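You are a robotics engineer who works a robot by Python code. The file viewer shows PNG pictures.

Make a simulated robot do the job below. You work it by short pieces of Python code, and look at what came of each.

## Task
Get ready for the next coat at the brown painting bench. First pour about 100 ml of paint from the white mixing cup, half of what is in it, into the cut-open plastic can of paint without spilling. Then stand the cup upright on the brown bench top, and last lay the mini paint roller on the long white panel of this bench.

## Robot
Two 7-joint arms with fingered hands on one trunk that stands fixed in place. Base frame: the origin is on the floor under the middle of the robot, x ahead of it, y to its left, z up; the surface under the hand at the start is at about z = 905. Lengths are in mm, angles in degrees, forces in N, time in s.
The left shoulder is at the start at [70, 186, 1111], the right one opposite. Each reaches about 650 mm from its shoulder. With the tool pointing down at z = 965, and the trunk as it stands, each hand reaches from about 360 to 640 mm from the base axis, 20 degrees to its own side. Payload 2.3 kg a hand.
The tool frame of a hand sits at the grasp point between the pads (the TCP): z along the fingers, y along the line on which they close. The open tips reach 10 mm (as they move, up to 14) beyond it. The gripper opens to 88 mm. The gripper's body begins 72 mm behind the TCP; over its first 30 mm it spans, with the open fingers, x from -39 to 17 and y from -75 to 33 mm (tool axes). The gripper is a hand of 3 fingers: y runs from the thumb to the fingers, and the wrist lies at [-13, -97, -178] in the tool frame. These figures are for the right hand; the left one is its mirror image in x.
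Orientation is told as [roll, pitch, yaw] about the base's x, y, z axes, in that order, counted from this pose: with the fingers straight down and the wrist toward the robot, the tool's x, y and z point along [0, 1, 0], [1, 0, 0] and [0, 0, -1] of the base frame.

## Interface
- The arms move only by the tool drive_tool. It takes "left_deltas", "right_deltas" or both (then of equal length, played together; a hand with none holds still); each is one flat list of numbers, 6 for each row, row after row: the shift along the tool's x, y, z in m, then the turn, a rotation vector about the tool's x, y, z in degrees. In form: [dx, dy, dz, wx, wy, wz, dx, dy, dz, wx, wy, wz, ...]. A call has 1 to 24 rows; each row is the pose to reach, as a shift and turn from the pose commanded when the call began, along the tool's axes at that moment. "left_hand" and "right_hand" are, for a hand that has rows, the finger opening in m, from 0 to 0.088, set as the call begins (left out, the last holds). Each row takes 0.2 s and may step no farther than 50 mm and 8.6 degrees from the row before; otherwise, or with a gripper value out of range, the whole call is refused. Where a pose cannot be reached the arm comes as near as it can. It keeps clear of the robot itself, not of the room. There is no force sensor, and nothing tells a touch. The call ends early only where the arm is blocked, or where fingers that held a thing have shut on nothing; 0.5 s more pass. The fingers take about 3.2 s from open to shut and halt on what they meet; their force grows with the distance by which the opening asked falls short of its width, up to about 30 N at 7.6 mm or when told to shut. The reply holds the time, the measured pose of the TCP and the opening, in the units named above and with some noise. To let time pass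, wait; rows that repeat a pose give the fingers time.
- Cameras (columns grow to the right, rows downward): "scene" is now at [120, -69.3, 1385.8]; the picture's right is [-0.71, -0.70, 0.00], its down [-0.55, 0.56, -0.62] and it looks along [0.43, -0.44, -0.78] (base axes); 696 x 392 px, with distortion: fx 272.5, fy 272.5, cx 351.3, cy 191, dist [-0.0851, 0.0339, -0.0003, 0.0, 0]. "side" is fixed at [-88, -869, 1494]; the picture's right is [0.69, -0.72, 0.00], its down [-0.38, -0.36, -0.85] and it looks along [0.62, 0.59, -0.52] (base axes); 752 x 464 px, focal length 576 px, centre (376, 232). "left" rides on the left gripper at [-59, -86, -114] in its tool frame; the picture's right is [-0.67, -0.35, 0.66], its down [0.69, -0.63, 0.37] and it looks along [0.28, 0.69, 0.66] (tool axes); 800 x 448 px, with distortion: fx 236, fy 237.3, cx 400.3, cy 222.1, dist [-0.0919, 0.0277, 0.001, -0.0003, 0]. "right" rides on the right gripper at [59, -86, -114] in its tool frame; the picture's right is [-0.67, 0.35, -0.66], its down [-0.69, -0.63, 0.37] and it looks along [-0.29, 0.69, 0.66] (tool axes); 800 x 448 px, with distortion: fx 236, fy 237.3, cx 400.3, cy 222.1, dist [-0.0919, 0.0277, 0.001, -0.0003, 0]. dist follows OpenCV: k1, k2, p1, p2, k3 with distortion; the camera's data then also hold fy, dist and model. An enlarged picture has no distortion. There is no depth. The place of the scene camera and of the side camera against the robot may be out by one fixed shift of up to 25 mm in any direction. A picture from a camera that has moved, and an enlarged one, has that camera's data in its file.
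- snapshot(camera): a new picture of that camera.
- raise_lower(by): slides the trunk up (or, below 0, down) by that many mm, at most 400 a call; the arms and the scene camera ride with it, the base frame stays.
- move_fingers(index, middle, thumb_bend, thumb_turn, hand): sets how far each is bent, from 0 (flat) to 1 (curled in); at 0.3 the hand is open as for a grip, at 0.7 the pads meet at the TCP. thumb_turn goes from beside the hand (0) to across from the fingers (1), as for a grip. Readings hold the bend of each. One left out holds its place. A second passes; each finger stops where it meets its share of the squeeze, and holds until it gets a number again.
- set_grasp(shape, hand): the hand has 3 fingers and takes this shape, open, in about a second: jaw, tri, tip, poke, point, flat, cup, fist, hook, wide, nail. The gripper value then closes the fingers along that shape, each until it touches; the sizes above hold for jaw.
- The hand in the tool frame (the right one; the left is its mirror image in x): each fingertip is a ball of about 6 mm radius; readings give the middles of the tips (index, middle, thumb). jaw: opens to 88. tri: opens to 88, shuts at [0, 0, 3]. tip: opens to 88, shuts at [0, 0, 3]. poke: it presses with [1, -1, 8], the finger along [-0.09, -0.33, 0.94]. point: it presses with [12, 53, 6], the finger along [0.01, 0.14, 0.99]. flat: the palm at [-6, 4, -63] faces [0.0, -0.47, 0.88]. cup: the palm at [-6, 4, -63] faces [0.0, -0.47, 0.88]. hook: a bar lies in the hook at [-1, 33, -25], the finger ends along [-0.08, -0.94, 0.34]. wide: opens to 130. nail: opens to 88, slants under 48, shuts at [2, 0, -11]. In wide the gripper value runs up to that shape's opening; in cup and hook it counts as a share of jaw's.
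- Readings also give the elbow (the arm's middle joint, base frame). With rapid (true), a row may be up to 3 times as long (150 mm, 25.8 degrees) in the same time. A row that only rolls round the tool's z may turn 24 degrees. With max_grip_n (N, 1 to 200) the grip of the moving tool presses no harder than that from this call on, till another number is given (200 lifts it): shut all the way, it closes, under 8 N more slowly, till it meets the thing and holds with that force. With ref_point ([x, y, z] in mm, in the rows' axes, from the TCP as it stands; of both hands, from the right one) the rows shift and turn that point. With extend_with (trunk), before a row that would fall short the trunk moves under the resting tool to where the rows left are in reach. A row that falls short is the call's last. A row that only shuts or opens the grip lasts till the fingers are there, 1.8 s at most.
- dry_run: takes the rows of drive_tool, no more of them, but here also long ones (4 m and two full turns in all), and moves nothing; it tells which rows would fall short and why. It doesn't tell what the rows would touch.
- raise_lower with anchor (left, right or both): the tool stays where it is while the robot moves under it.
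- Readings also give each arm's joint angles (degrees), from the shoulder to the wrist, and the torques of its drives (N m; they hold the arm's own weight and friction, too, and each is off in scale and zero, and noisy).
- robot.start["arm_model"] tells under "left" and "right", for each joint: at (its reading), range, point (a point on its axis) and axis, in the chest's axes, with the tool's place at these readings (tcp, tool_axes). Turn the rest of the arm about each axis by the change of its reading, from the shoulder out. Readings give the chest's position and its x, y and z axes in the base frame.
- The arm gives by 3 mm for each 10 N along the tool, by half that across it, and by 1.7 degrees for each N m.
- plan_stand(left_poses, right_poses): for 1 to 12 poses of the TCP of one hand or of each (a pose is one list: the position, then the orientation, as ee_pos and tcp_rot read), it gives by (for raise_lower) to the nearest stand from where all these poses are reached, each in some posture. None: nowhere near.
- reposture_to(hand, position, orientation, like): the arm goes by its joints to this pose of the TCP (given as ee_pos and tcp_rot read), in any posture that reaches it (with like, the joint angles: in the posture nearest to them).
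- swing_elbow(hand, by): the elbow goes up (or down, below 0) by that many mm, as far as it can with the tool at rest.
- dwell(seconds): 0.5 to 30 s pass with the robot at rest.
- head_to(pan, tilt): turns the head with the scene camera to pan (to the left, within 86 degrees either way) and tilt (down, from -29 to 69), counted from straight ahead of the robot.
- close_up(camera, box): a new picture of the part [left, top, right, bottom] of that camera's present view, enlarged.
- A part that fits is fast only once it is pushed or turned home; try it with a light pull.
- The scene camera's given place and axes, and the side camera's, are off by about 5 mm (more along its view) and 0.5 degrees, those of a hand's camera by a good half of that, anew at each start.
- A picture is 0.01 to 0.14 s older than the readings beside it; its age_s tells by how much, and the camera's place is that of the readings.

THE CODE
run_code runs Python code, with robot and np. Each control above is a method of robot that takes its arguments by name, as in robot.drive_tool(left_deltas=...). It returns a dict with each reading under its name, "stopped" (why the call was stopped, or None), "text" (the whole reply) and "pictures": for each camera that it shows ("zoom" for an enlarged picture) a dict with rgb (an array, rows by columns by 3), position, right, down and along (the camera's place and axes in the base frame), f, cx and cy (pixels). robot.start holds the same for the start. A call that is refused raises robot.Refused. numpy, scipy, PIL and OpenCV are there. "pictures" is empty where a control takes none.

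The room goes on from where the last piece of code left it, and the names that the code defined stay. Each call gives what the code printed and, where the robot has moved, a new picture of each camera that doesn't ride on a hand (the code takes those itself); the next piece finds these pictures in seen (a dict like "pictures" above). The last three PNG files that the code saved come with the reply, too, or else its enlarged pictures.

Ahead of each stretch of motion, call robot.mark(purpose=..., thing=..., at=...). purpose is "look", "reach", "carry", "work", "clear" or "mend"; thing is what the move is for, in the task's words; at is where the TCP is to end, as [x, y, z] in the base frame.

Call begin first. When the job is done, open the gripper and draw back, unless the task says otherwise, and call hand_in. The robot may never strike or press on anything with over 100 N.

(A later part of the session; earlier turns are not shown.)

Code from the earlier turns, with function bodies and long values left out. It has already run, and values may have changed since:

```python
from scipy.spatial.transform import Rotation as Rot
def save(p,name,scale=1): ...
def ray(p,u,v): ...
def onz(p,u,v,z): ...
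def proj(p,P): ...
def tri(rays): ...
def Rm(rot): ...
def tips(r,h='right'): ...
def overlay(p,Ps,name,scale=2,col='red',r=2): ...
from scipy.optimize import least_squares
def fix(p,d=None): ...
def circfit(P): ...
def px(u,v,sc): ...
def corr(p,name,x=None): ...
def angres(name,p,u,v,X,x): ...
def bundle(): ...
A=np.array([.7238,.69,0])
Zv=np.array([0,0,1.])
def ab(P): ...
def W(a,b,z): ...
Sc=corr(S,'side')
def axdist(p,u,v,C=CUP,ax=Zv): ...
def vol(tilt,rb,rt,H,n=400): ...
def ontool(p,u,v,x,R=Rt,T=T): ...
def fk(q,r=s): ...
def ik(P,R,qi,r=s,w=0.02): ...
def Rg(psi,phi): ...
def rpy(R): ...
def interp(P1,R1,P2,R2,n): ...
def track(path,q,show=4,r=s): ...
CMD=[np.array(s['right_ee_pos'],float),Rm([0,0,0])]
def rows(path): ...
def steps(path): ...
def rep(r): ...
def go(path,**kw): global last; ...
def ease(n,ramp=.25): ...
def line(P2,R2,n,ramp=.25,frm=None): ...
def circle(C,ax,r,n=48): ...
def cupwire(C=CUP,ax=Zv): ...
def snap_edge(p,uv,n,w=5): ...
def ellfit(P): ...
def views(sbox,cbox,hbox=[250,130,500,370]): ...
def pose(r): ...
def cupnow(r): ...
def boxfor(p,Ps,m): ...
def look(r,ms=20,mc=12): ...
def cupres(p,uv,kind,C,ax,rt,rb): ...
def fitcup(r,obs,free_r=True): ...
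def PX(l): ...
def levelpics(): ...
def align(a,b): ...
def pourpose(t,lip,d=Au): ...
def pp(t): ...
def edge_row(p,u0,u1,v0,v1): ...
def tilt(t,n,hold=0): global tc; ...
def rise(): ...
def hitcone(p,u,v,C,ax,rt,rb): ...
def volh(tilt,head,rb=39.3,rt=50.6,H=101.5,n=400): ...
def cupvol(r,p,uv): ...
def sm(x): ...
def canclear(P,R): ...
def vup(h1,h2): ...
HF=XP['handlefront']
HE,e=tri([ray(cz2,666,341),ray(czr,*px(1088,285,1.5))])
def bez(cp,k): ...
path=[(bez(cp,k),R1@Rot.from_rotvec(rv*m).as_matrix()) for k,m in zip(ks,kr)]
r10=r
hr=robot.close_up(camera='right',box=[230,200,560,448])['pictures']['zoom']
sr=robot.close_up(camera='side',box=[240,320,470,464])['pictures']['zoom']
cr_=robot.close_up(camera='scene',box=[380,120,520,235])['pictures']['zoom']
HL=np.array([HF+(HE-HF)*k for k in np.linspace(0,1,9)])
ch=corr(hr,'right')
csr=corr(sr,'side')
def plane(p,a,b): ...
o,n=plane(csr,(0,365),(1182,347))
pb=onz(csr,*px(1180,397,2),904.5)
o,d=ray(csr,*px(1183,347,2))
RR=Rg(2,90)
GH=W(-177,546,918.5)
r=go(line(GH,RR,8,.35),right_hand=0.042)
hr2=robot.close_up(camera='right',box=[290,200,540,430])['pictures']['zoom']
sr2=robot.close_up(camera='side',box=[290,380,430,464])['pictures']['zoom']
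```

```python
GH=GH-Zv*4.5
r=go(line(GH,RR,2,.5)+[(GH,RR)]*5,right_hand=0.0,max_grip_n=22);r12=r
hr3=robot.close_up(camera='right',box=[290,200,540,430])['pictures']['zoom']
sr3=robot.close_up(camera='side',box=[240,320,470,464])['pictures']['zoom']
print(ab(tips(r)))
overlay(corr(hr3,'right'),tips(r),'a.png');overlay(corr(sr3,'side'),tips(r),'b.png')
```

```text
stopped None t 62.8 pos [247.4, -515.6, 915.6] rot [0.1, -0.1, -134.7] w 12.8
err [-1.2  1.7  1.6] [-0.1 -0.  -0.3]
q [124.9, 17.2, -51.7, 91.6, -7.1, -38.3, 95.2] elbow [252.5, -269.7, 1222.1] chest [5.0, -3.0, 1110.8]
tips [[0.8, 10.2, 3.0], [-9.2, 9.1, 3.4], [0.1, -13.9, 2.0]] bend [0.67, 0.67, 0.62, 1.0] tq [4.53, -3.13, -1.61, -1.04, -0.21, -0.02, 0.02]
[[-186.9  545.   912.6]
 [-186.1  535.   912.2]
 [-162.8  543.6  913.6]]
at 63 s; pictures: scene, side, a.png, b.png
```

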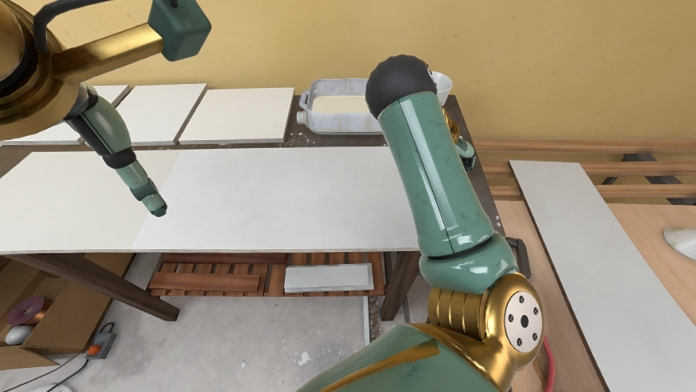

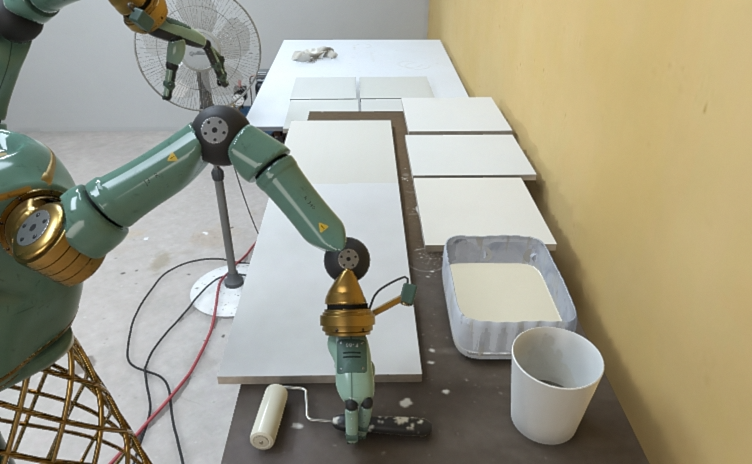

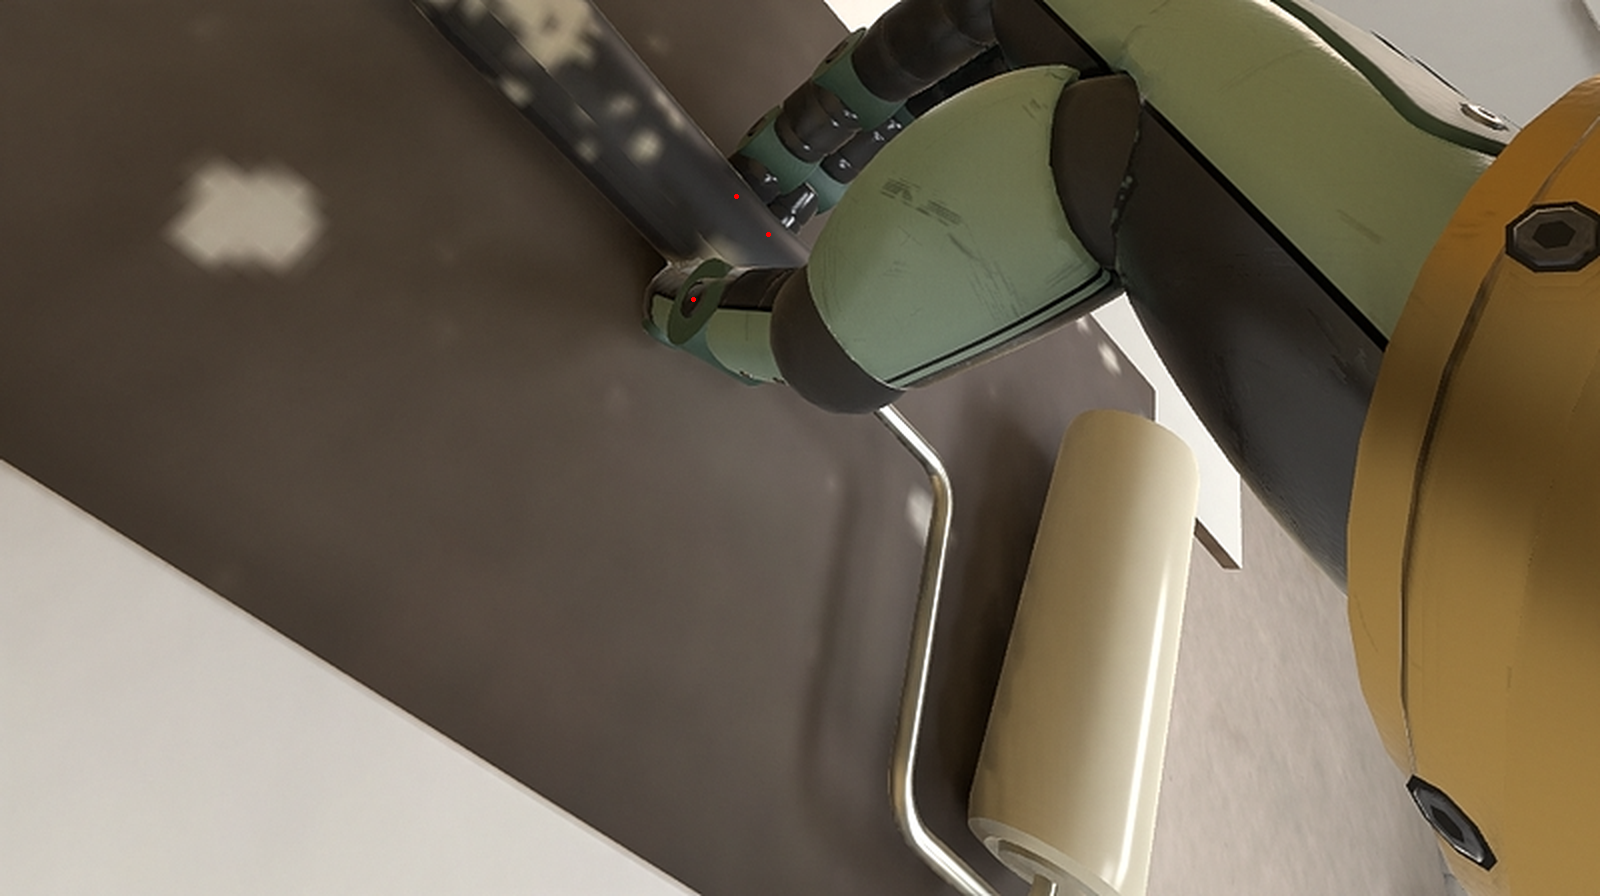

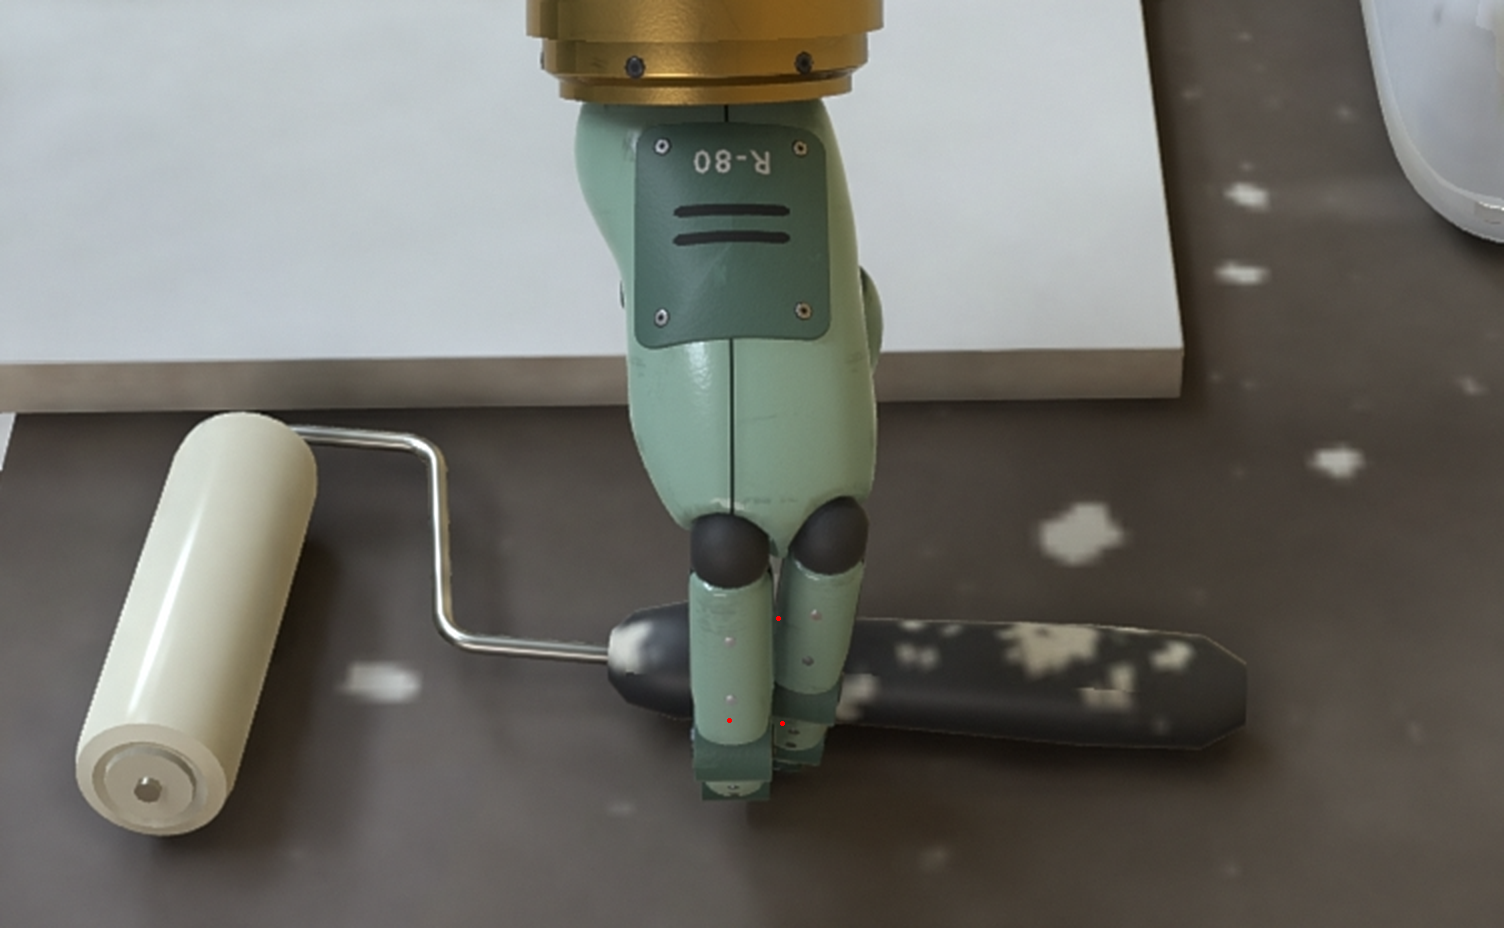

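```python
PLR=W(15,505,GH[2]+15.5)
robot.mark(purpose='carry',thing='mini paint roller',at=[float(v) for v in PLR])
r=go(line(GH+W(4,0,55),RR,6,.4));r13=r
hr4=robot.close_up(camera='right',box=[250,150,540,448])['pictures']['zoom']
sr4=robot.close_up(camera='side',box=[230,320,460,464])['pictures']['zoom']
overlay(corr(hr4,'right'),tips(r),'a.png');overlay(corr(sr4,'side'),tips(r),'b.png')
```

```text
stopped None t 64.4 pos [249.2, -514.4, 970.5] rot [0.2, -0.1, -134.7] w 11.5
err [-2.3  0.2  1.5] [-0.2 -0.1 -0.3]
q [133.2, 13.4, -55.9, 90.8, -8.1, -46.6, 90.8] elbow [238.2, -258.0, 1250.2] chest [4.7, -3.2, 1110.8]
tips [[3.4, 9.6, 3.0], [-9.8, 10.8, 2.7], [1.2, -14.1, 1.8]] bend [0.66, 0.66, 0.61, 1.0] tq [4.19, -3.81, -1.35, -1.98, -0.24, -0.05, 0.07]
at 64 s; pictures: scene, side, a.png, b.png
```

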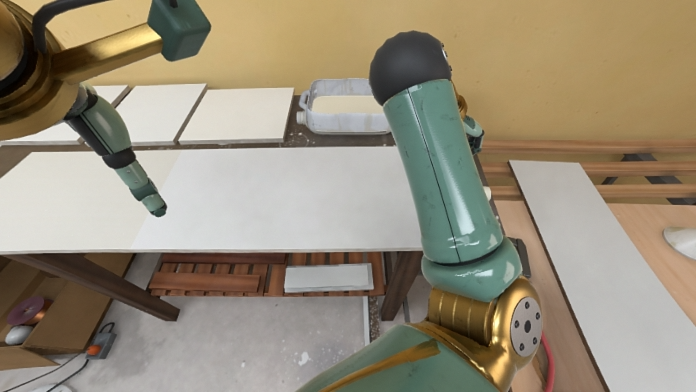

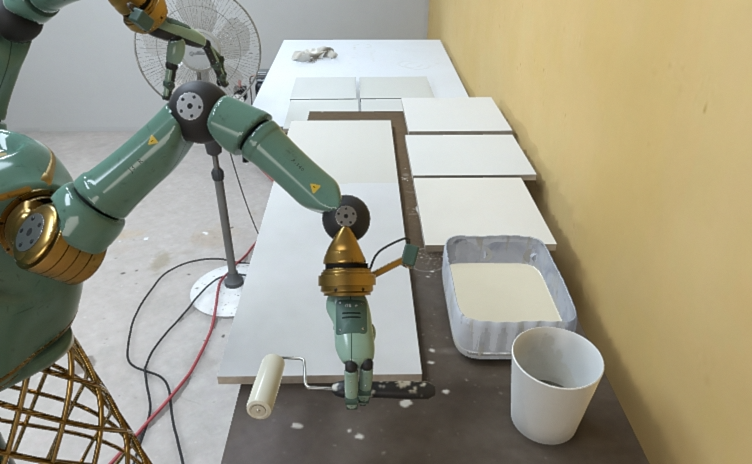

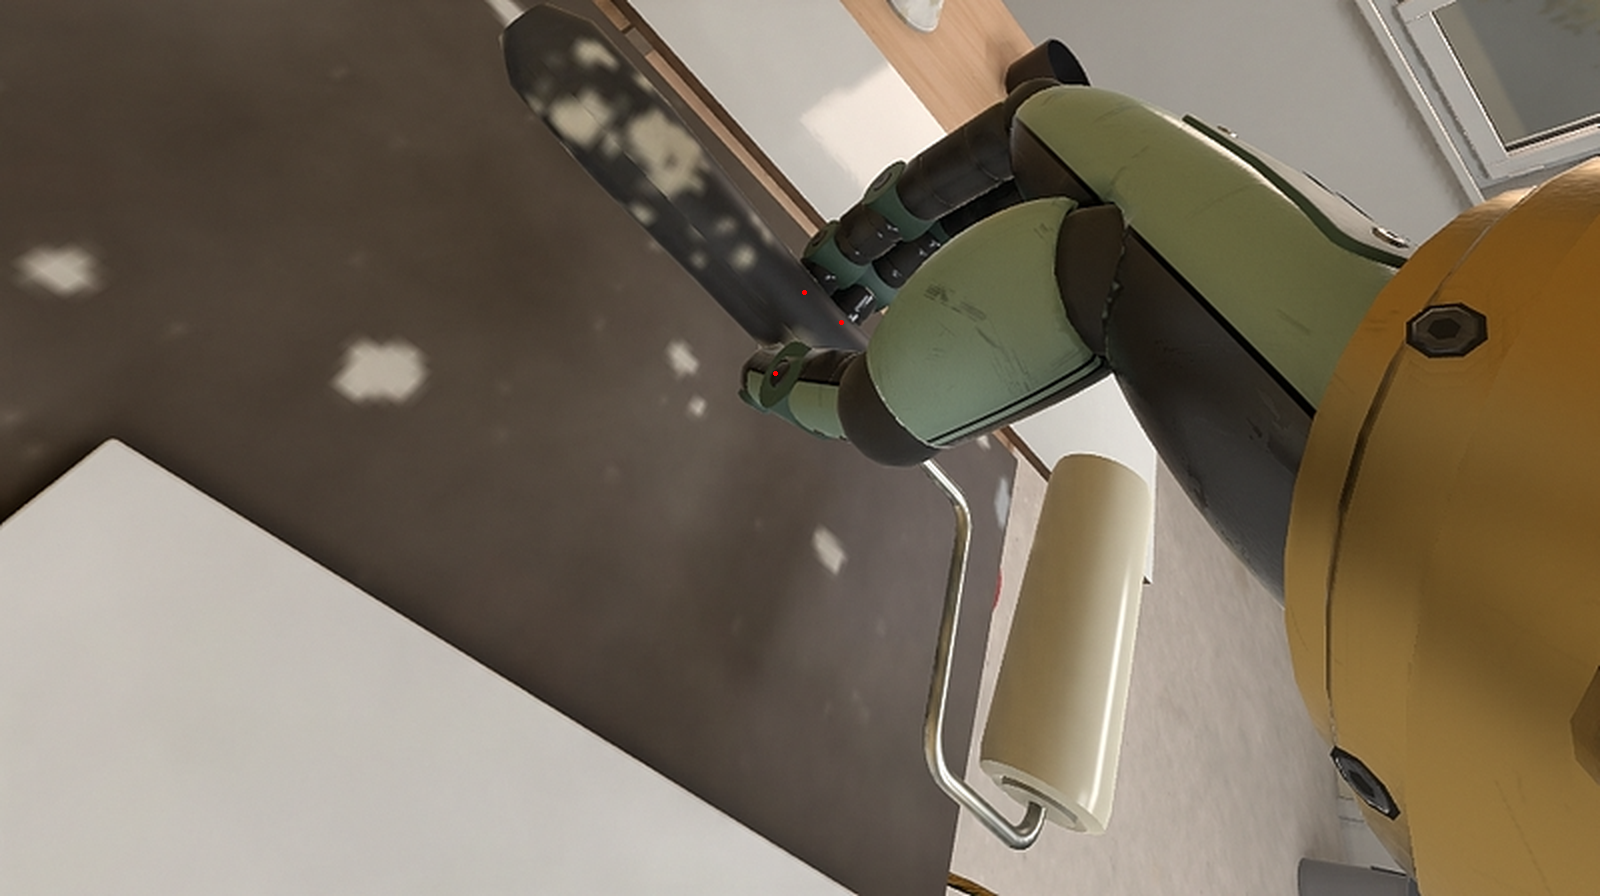

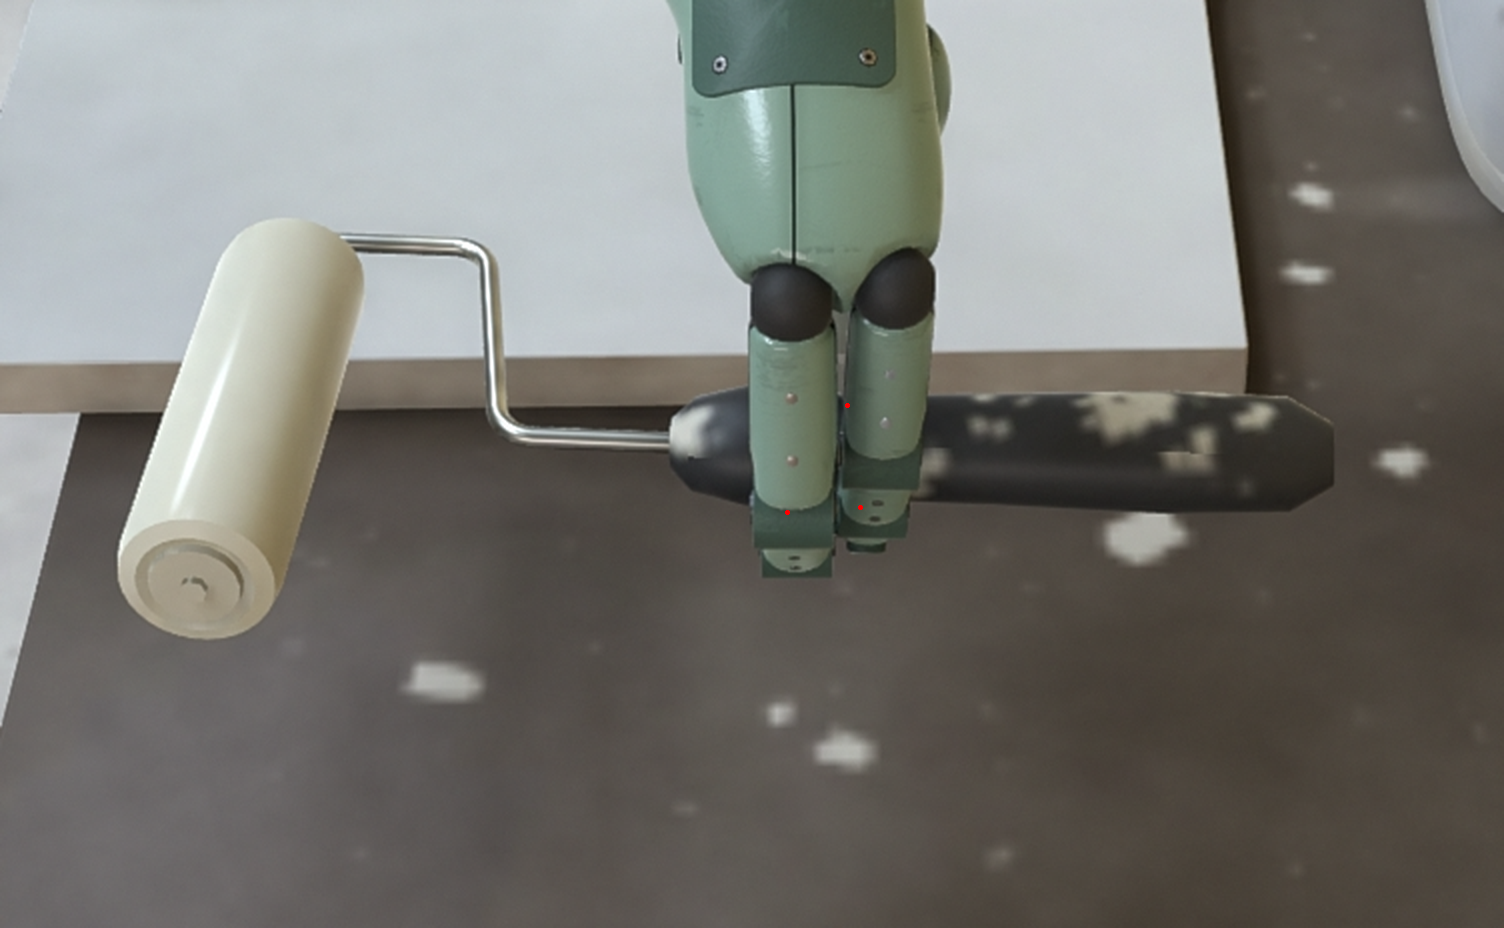

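```python
ch=corr(hr4,'right');csr=corr(sr4,'side');KP={}
for nm,a,b in [('end',(522,20),(1333,454)),('bend1',(962,505),(503,427)),('bend2',(939,778),(481,252))]:
    X,e=tri([ray(ch,*px(*a,2)),ray(csr,*px(*b,2))]);KP[nm]=X;print(nm,ab(X),ab(X-np.array(r13['right_ee_pos'])),np.array(e))
assert all(-6<KP[k][2]-r13['right_ee_pos'][2]<10 for k in KP)
P1=CMD[0].copy()
cp=[P1,P1+W(70,-15,4),PLR+W(0,0,62),PLR]
ks=ease(16,.42)
path=[(bez(cp,k),RR) for k in ks]
print(np.array([ab(p) for p,_ in path]).round().tolist())
r=go(path);r14=r
hr5=robot.close_up(camera='right',box=[250,150,540,448])['pictures']['zoom']
sr5=robot.close_up(camera='side',box=[220,240,430,370])['pictures']['zoom']
save(hr5,'a.png',2);save(sr5,'b.png',2)
```

```text
end [-176.7  634.2  973.9] [-2.2 90.   3.4] [0.1 0.1]
bend1 [-168.4  481.9  970.8] [  6.1 -62.4   0.3] [0.3 0.3]
bend2 [-116.9  470.3  967.7] [ 57.6 -74.   -2.8] [2.1 2.1]
[[-171.0, 546.0, 969.0], [-166.0, 545.0, 969.0], [-157.0, 543.0, 970.0], [-144.0, 540.0, 971.0], [-127.0, 536.0, 972.0], [-104.0, 531.0, 974.0], [-78.0, 525.0, 975.0], [-53.0, 520.0, 974.0], [-29.0, 515.0, 971.0], [-10.0, 511.0, 965.0], [2.0, 508.0, 958.0], [10.0, 506.0, 950.0], [13.0, 505.0, 942.0], [15.0, 505.0, 935.0], [15.0, 505.0, 931.0], [15.0, 505.0, 929.0]]
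stopped None t 68.1 pos [356.5, -354.9, 932.6] rot [0.0, 0.1, -134.4] w 0.9
err [-2.8  0.3  3.1] [ 0.1 -0.1 -0. ]
q [122.8, -11.2, -37.9, 86.5, 4.0, -62.2, 111.7] elbow [270.4, -152.8, 1216.7] chest [5.4, -2.4, 1112.5]
tips [[4.1, -3.7, 1.6], [-7.5, 3.3, 1.9], [-3.8, -0.4, -1.2]] bend [0.73, 0.71, 0.69, 1.0] tq [5.53, -0.19, -1.6, -1.26, -0.3, -0.06, 0.02]
at 68 s; pictures: scene, side, a.png, b.png
```

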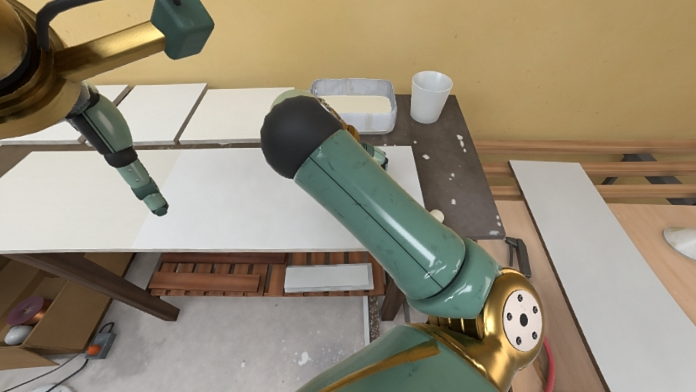

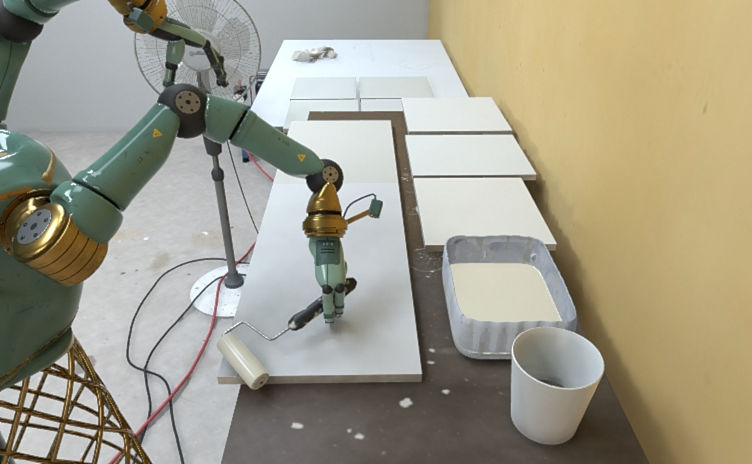

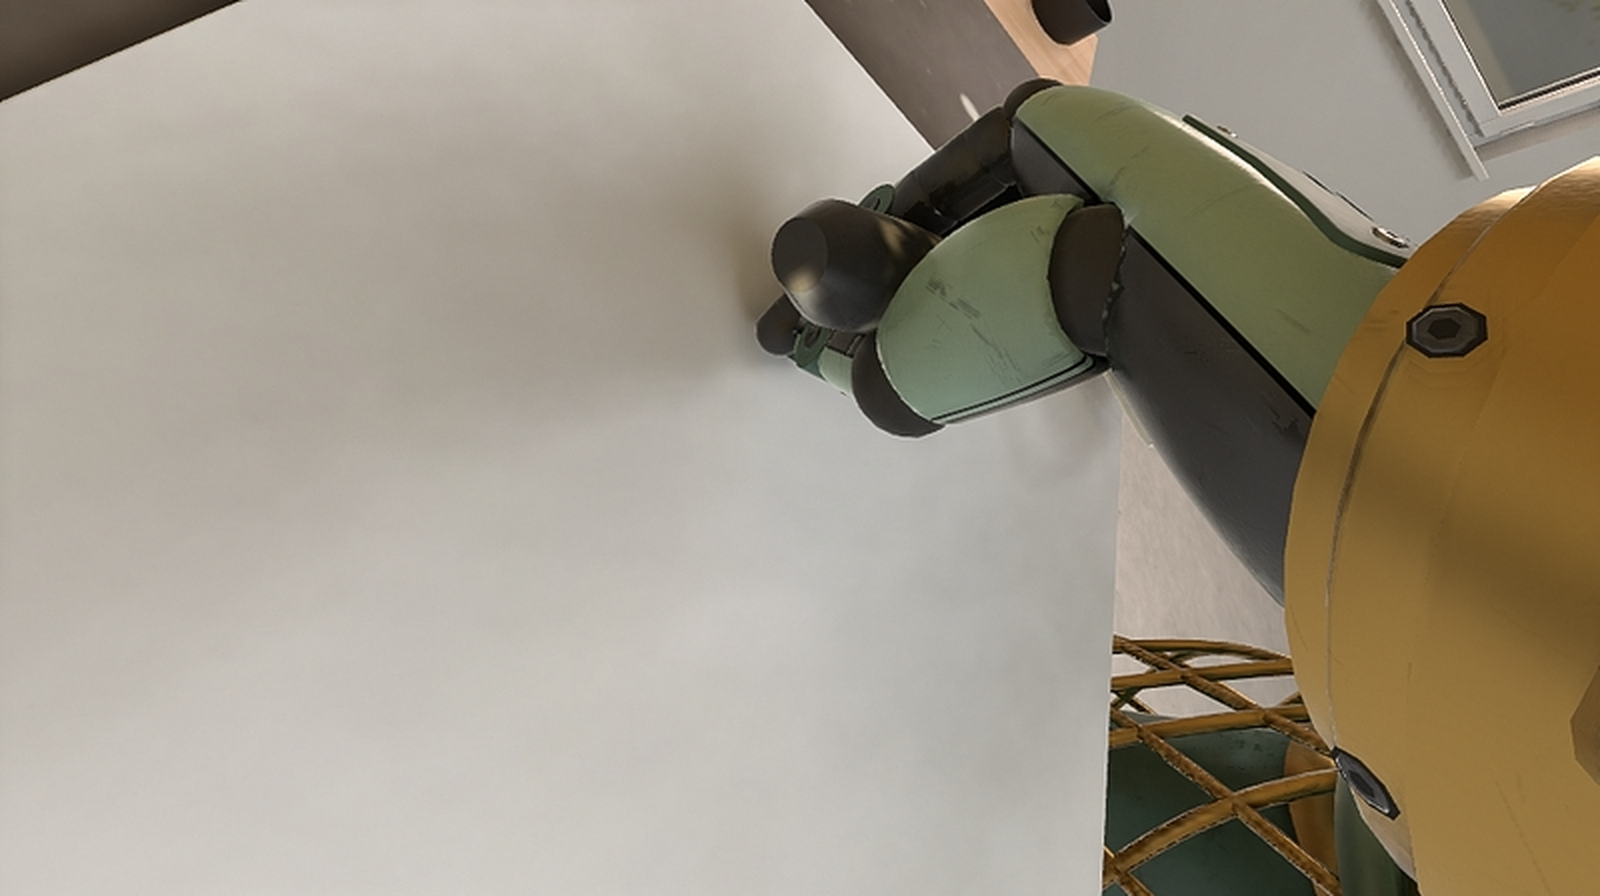

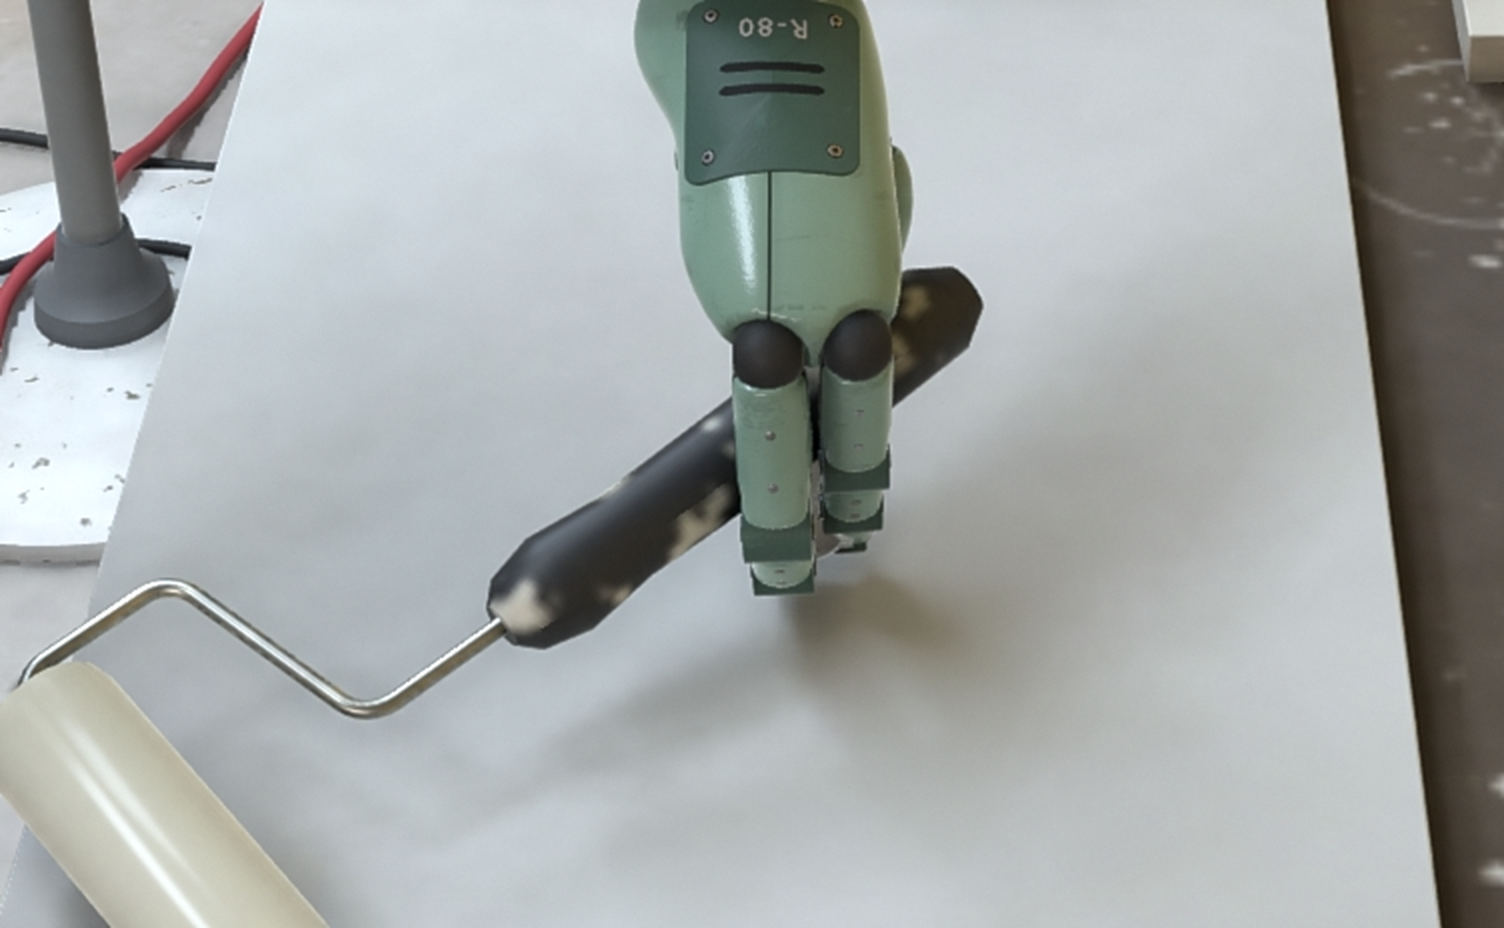

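```python
sr6=robot.close_up(camera='side',box=[200,270,380,400])['pictures']['zoom']
l6=robot.snapshot(camera='left')['pictures']['left']
c6=robot.close_up(camera='scene',box=[340,125,480,255])['pictures']['zoom']
save(sr6,'a.png',2);save(l6,'b.png',1.5);save(c6,'c.png',2)
```

```text
at 68 s; pictures: a.png, b.png, c.png
```

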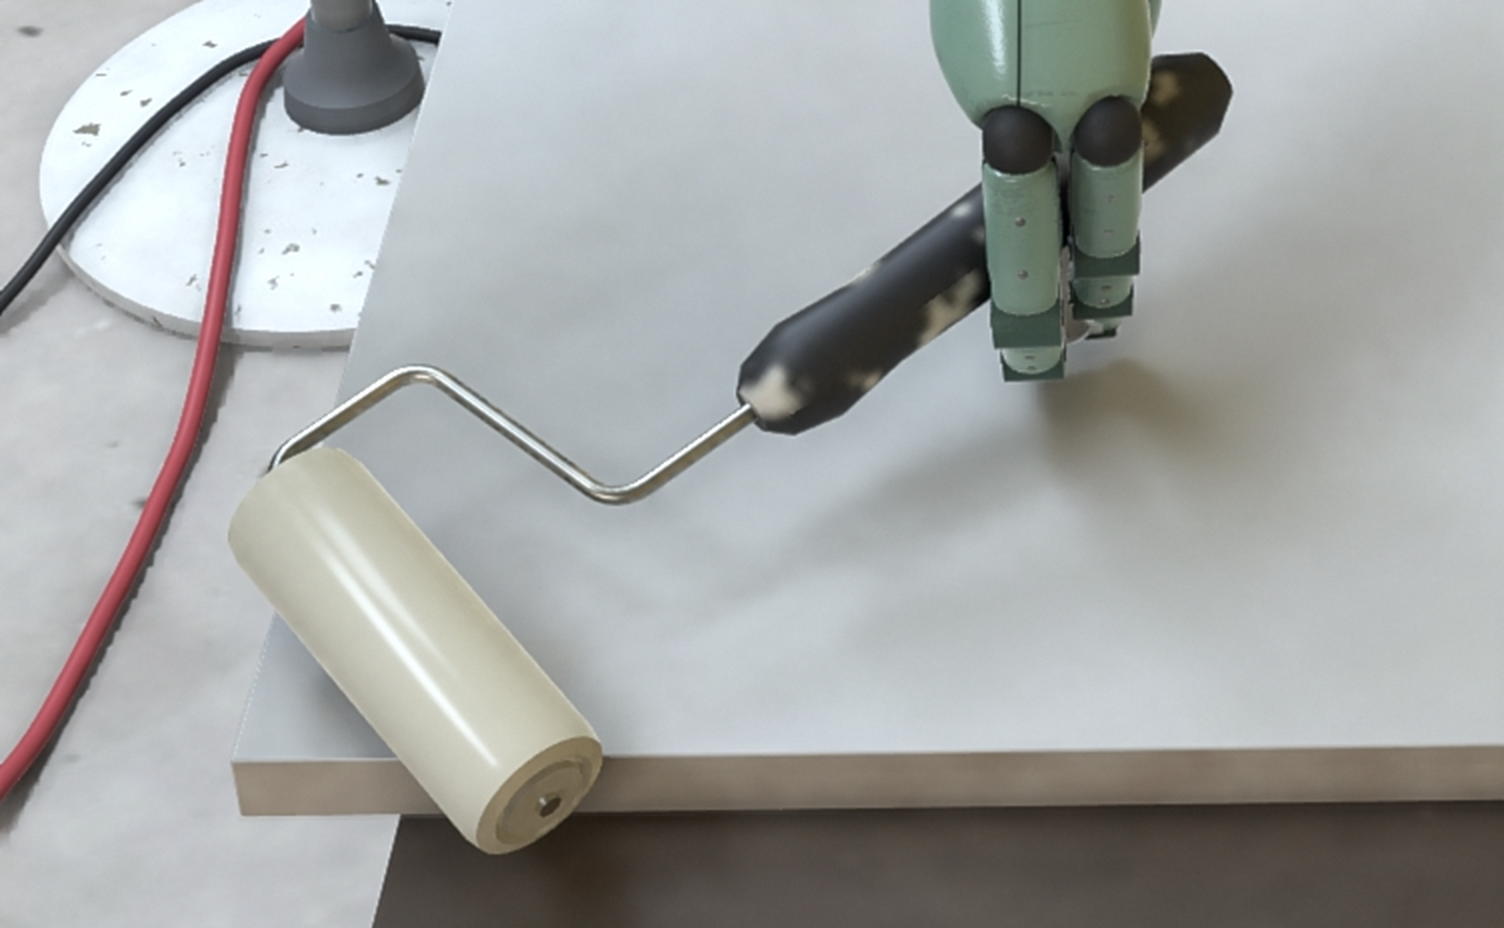

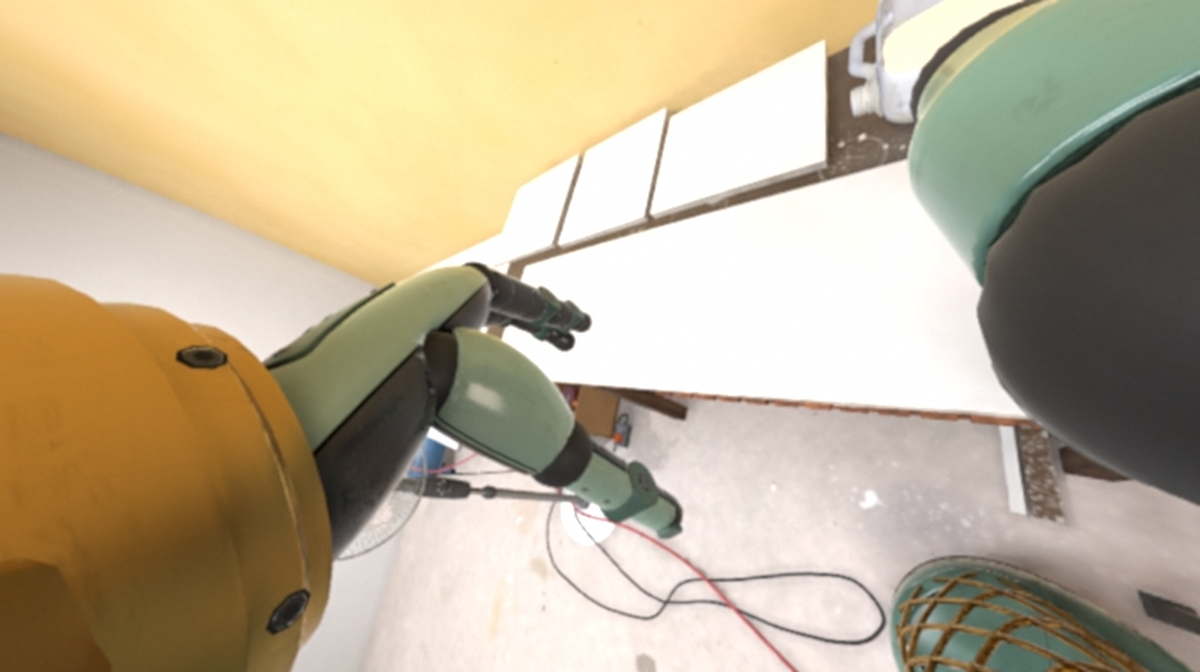

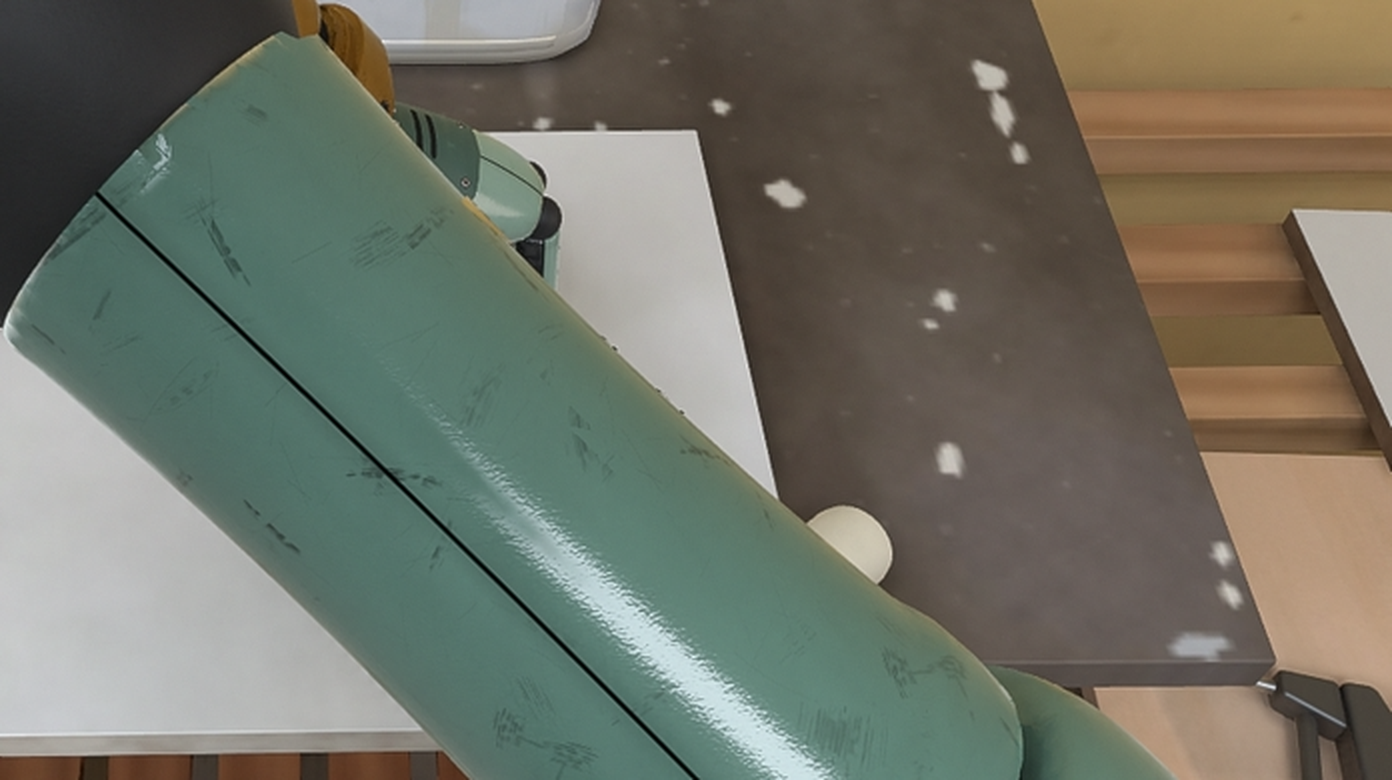

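```python
c0=corr(sr,'side')
MOD={'E':onz(c0,*px(1250,674,2),912),'F':onz(c0,*px(614,680,2),914.8),'b1':onz(c0,*px(450,672,2),915.6),'b2':onz(c0,*px(412,476,2),916),'H':onz(c0,*px(164,862,2),917),'H2':onz(c0,*px(222,512,2),917)}
for k in MOD: print(k,ab(MOD[k]))
ob=[(corr(sr6,'side'),k,px(*uv,2),w) for k,uv,w in [('E',(1221,75),1),('F',(750,409),1),('b1',(617,496),1),('b2',(420,373),1),('H',(550,805),1),('H2',(285,495),.3)]]+[(corr(hr5,'right'),'E',px(798,255,2),1),(corr(c6,'scene'),'H',px(868,542,2),.15)]
def f(x):
    R=Rot.from_rotvec(x[3:]).as_matrix();res=[]
    for p,k,uv,w in ob:
        o,d=ray(p,*uv);res+=list(w*np.cross(x[:3]+R@(MOD[k]-MOD['F'])-o,d))
    return res
so=least_squares(f,np.r_[W(-15,470,945),0,0,.5]);print(np.linalg.norm(so.fun.reshape(-1,3),axis=1))
Rr_=Rot.from_rotvec(so.x[3:]).as_matrix();NOW={k:so.x[:3]+Rr_@(MOD[k]-MOD['F']) for k in MOD}
T14,R14=pose(r14)
for k in NOW: print(k,ab(NOW[k]),'tool',R14.T@(NOW[k]-T14))
print('normal',ab(Rr_@Zv)*100,'tcp',ab(T14))
print('panel',[ab(onz(Sc,u,v,917.5)) for u,v in [(217,376.5),(422,374),(391,120),(291,121)]])
```

```text
E [-174.3  634.2  912. ]
F [-178.7  512.7  914.8]
b1 [-177.7  481.5  915.6]
b2 [-129.   468.8  916. ]
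H [-221.6  434.6  917. ]
H2 [-139.6  432.2  917. ]
[1.2 1.1 0.6 0.8 0.9 0.9 0.2 0.3]
E [ 39.8 532.2 974.7] tool [ 30.2 -25.7 -42. ]
F [-42.1 444.9 953.1] tool [-59.8  53.2 -20.6]
b1 [-61.7 421.  948.1] tool [-84.4  71.9 -15.7]
b2 [-35.7 379.1 957.8] tool [-125.4   44.5  -25.3]
H [-123.1  415.6  930. ] tool [-91.9 133.1   2.4]
H2 [-66.9 359.  949.2] tool [-146.5   75.   -16.8]
normal [-30.6   2.   95.2] tcp [ 13.2 502.9 932.6]
panel [array([-100.6,  351.5,  917.5]), array([-94.4, 626.6, 917.5]), array([872.5, 603. , 917.5]), array([861.9, 326.1, 917.5])]
at 68 s; pictures: none, as the robot has not moved
```

```python
P1=CMD[0].copy()
robot.mark(purpose='mend',thing='mini paint roller',at=[float(v) for v in P1+W(90,48,0)])
r=go(line(P1+W(36,30,0),RR,9,.35));r15=r
hr7=robot.close_up(camera='right',box=[250,150,540,448])['pictures']['zoom']
sr7=robot.close_up(camera='side',box=[200,250,410,400])['pictures']['zoom']
save(hr7,'a.png',2);save(sr7,'b.png',2)
```

```text
stopped None t 70.6 pos [403.6, -350.3, 930.0] rot [0.0, 0.1, -134.4] w 0.0
err [-2.5  1.7  0.5] [ 0.1 -0.1 -0. ]
q [114.6, -6.8, -38.2, 64.8, 4.3, -74.7, 114.1] elbow [286.8, -174.4, 1190.3] chest [5.7, -2.4, 1112.5]
tips [[5.2, -4.4, 0.7], [-11.1, 1.3, 3.3], [-2.1, 2.5, -1.2]] bend [0.73, 0.71, 0.72, 1.0] tq [6.81, -0.41, -1.49, -1.54, -0.32, -0.1, 0.05]
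at 71 s; pictures: scene, side, a.png, b.png
```

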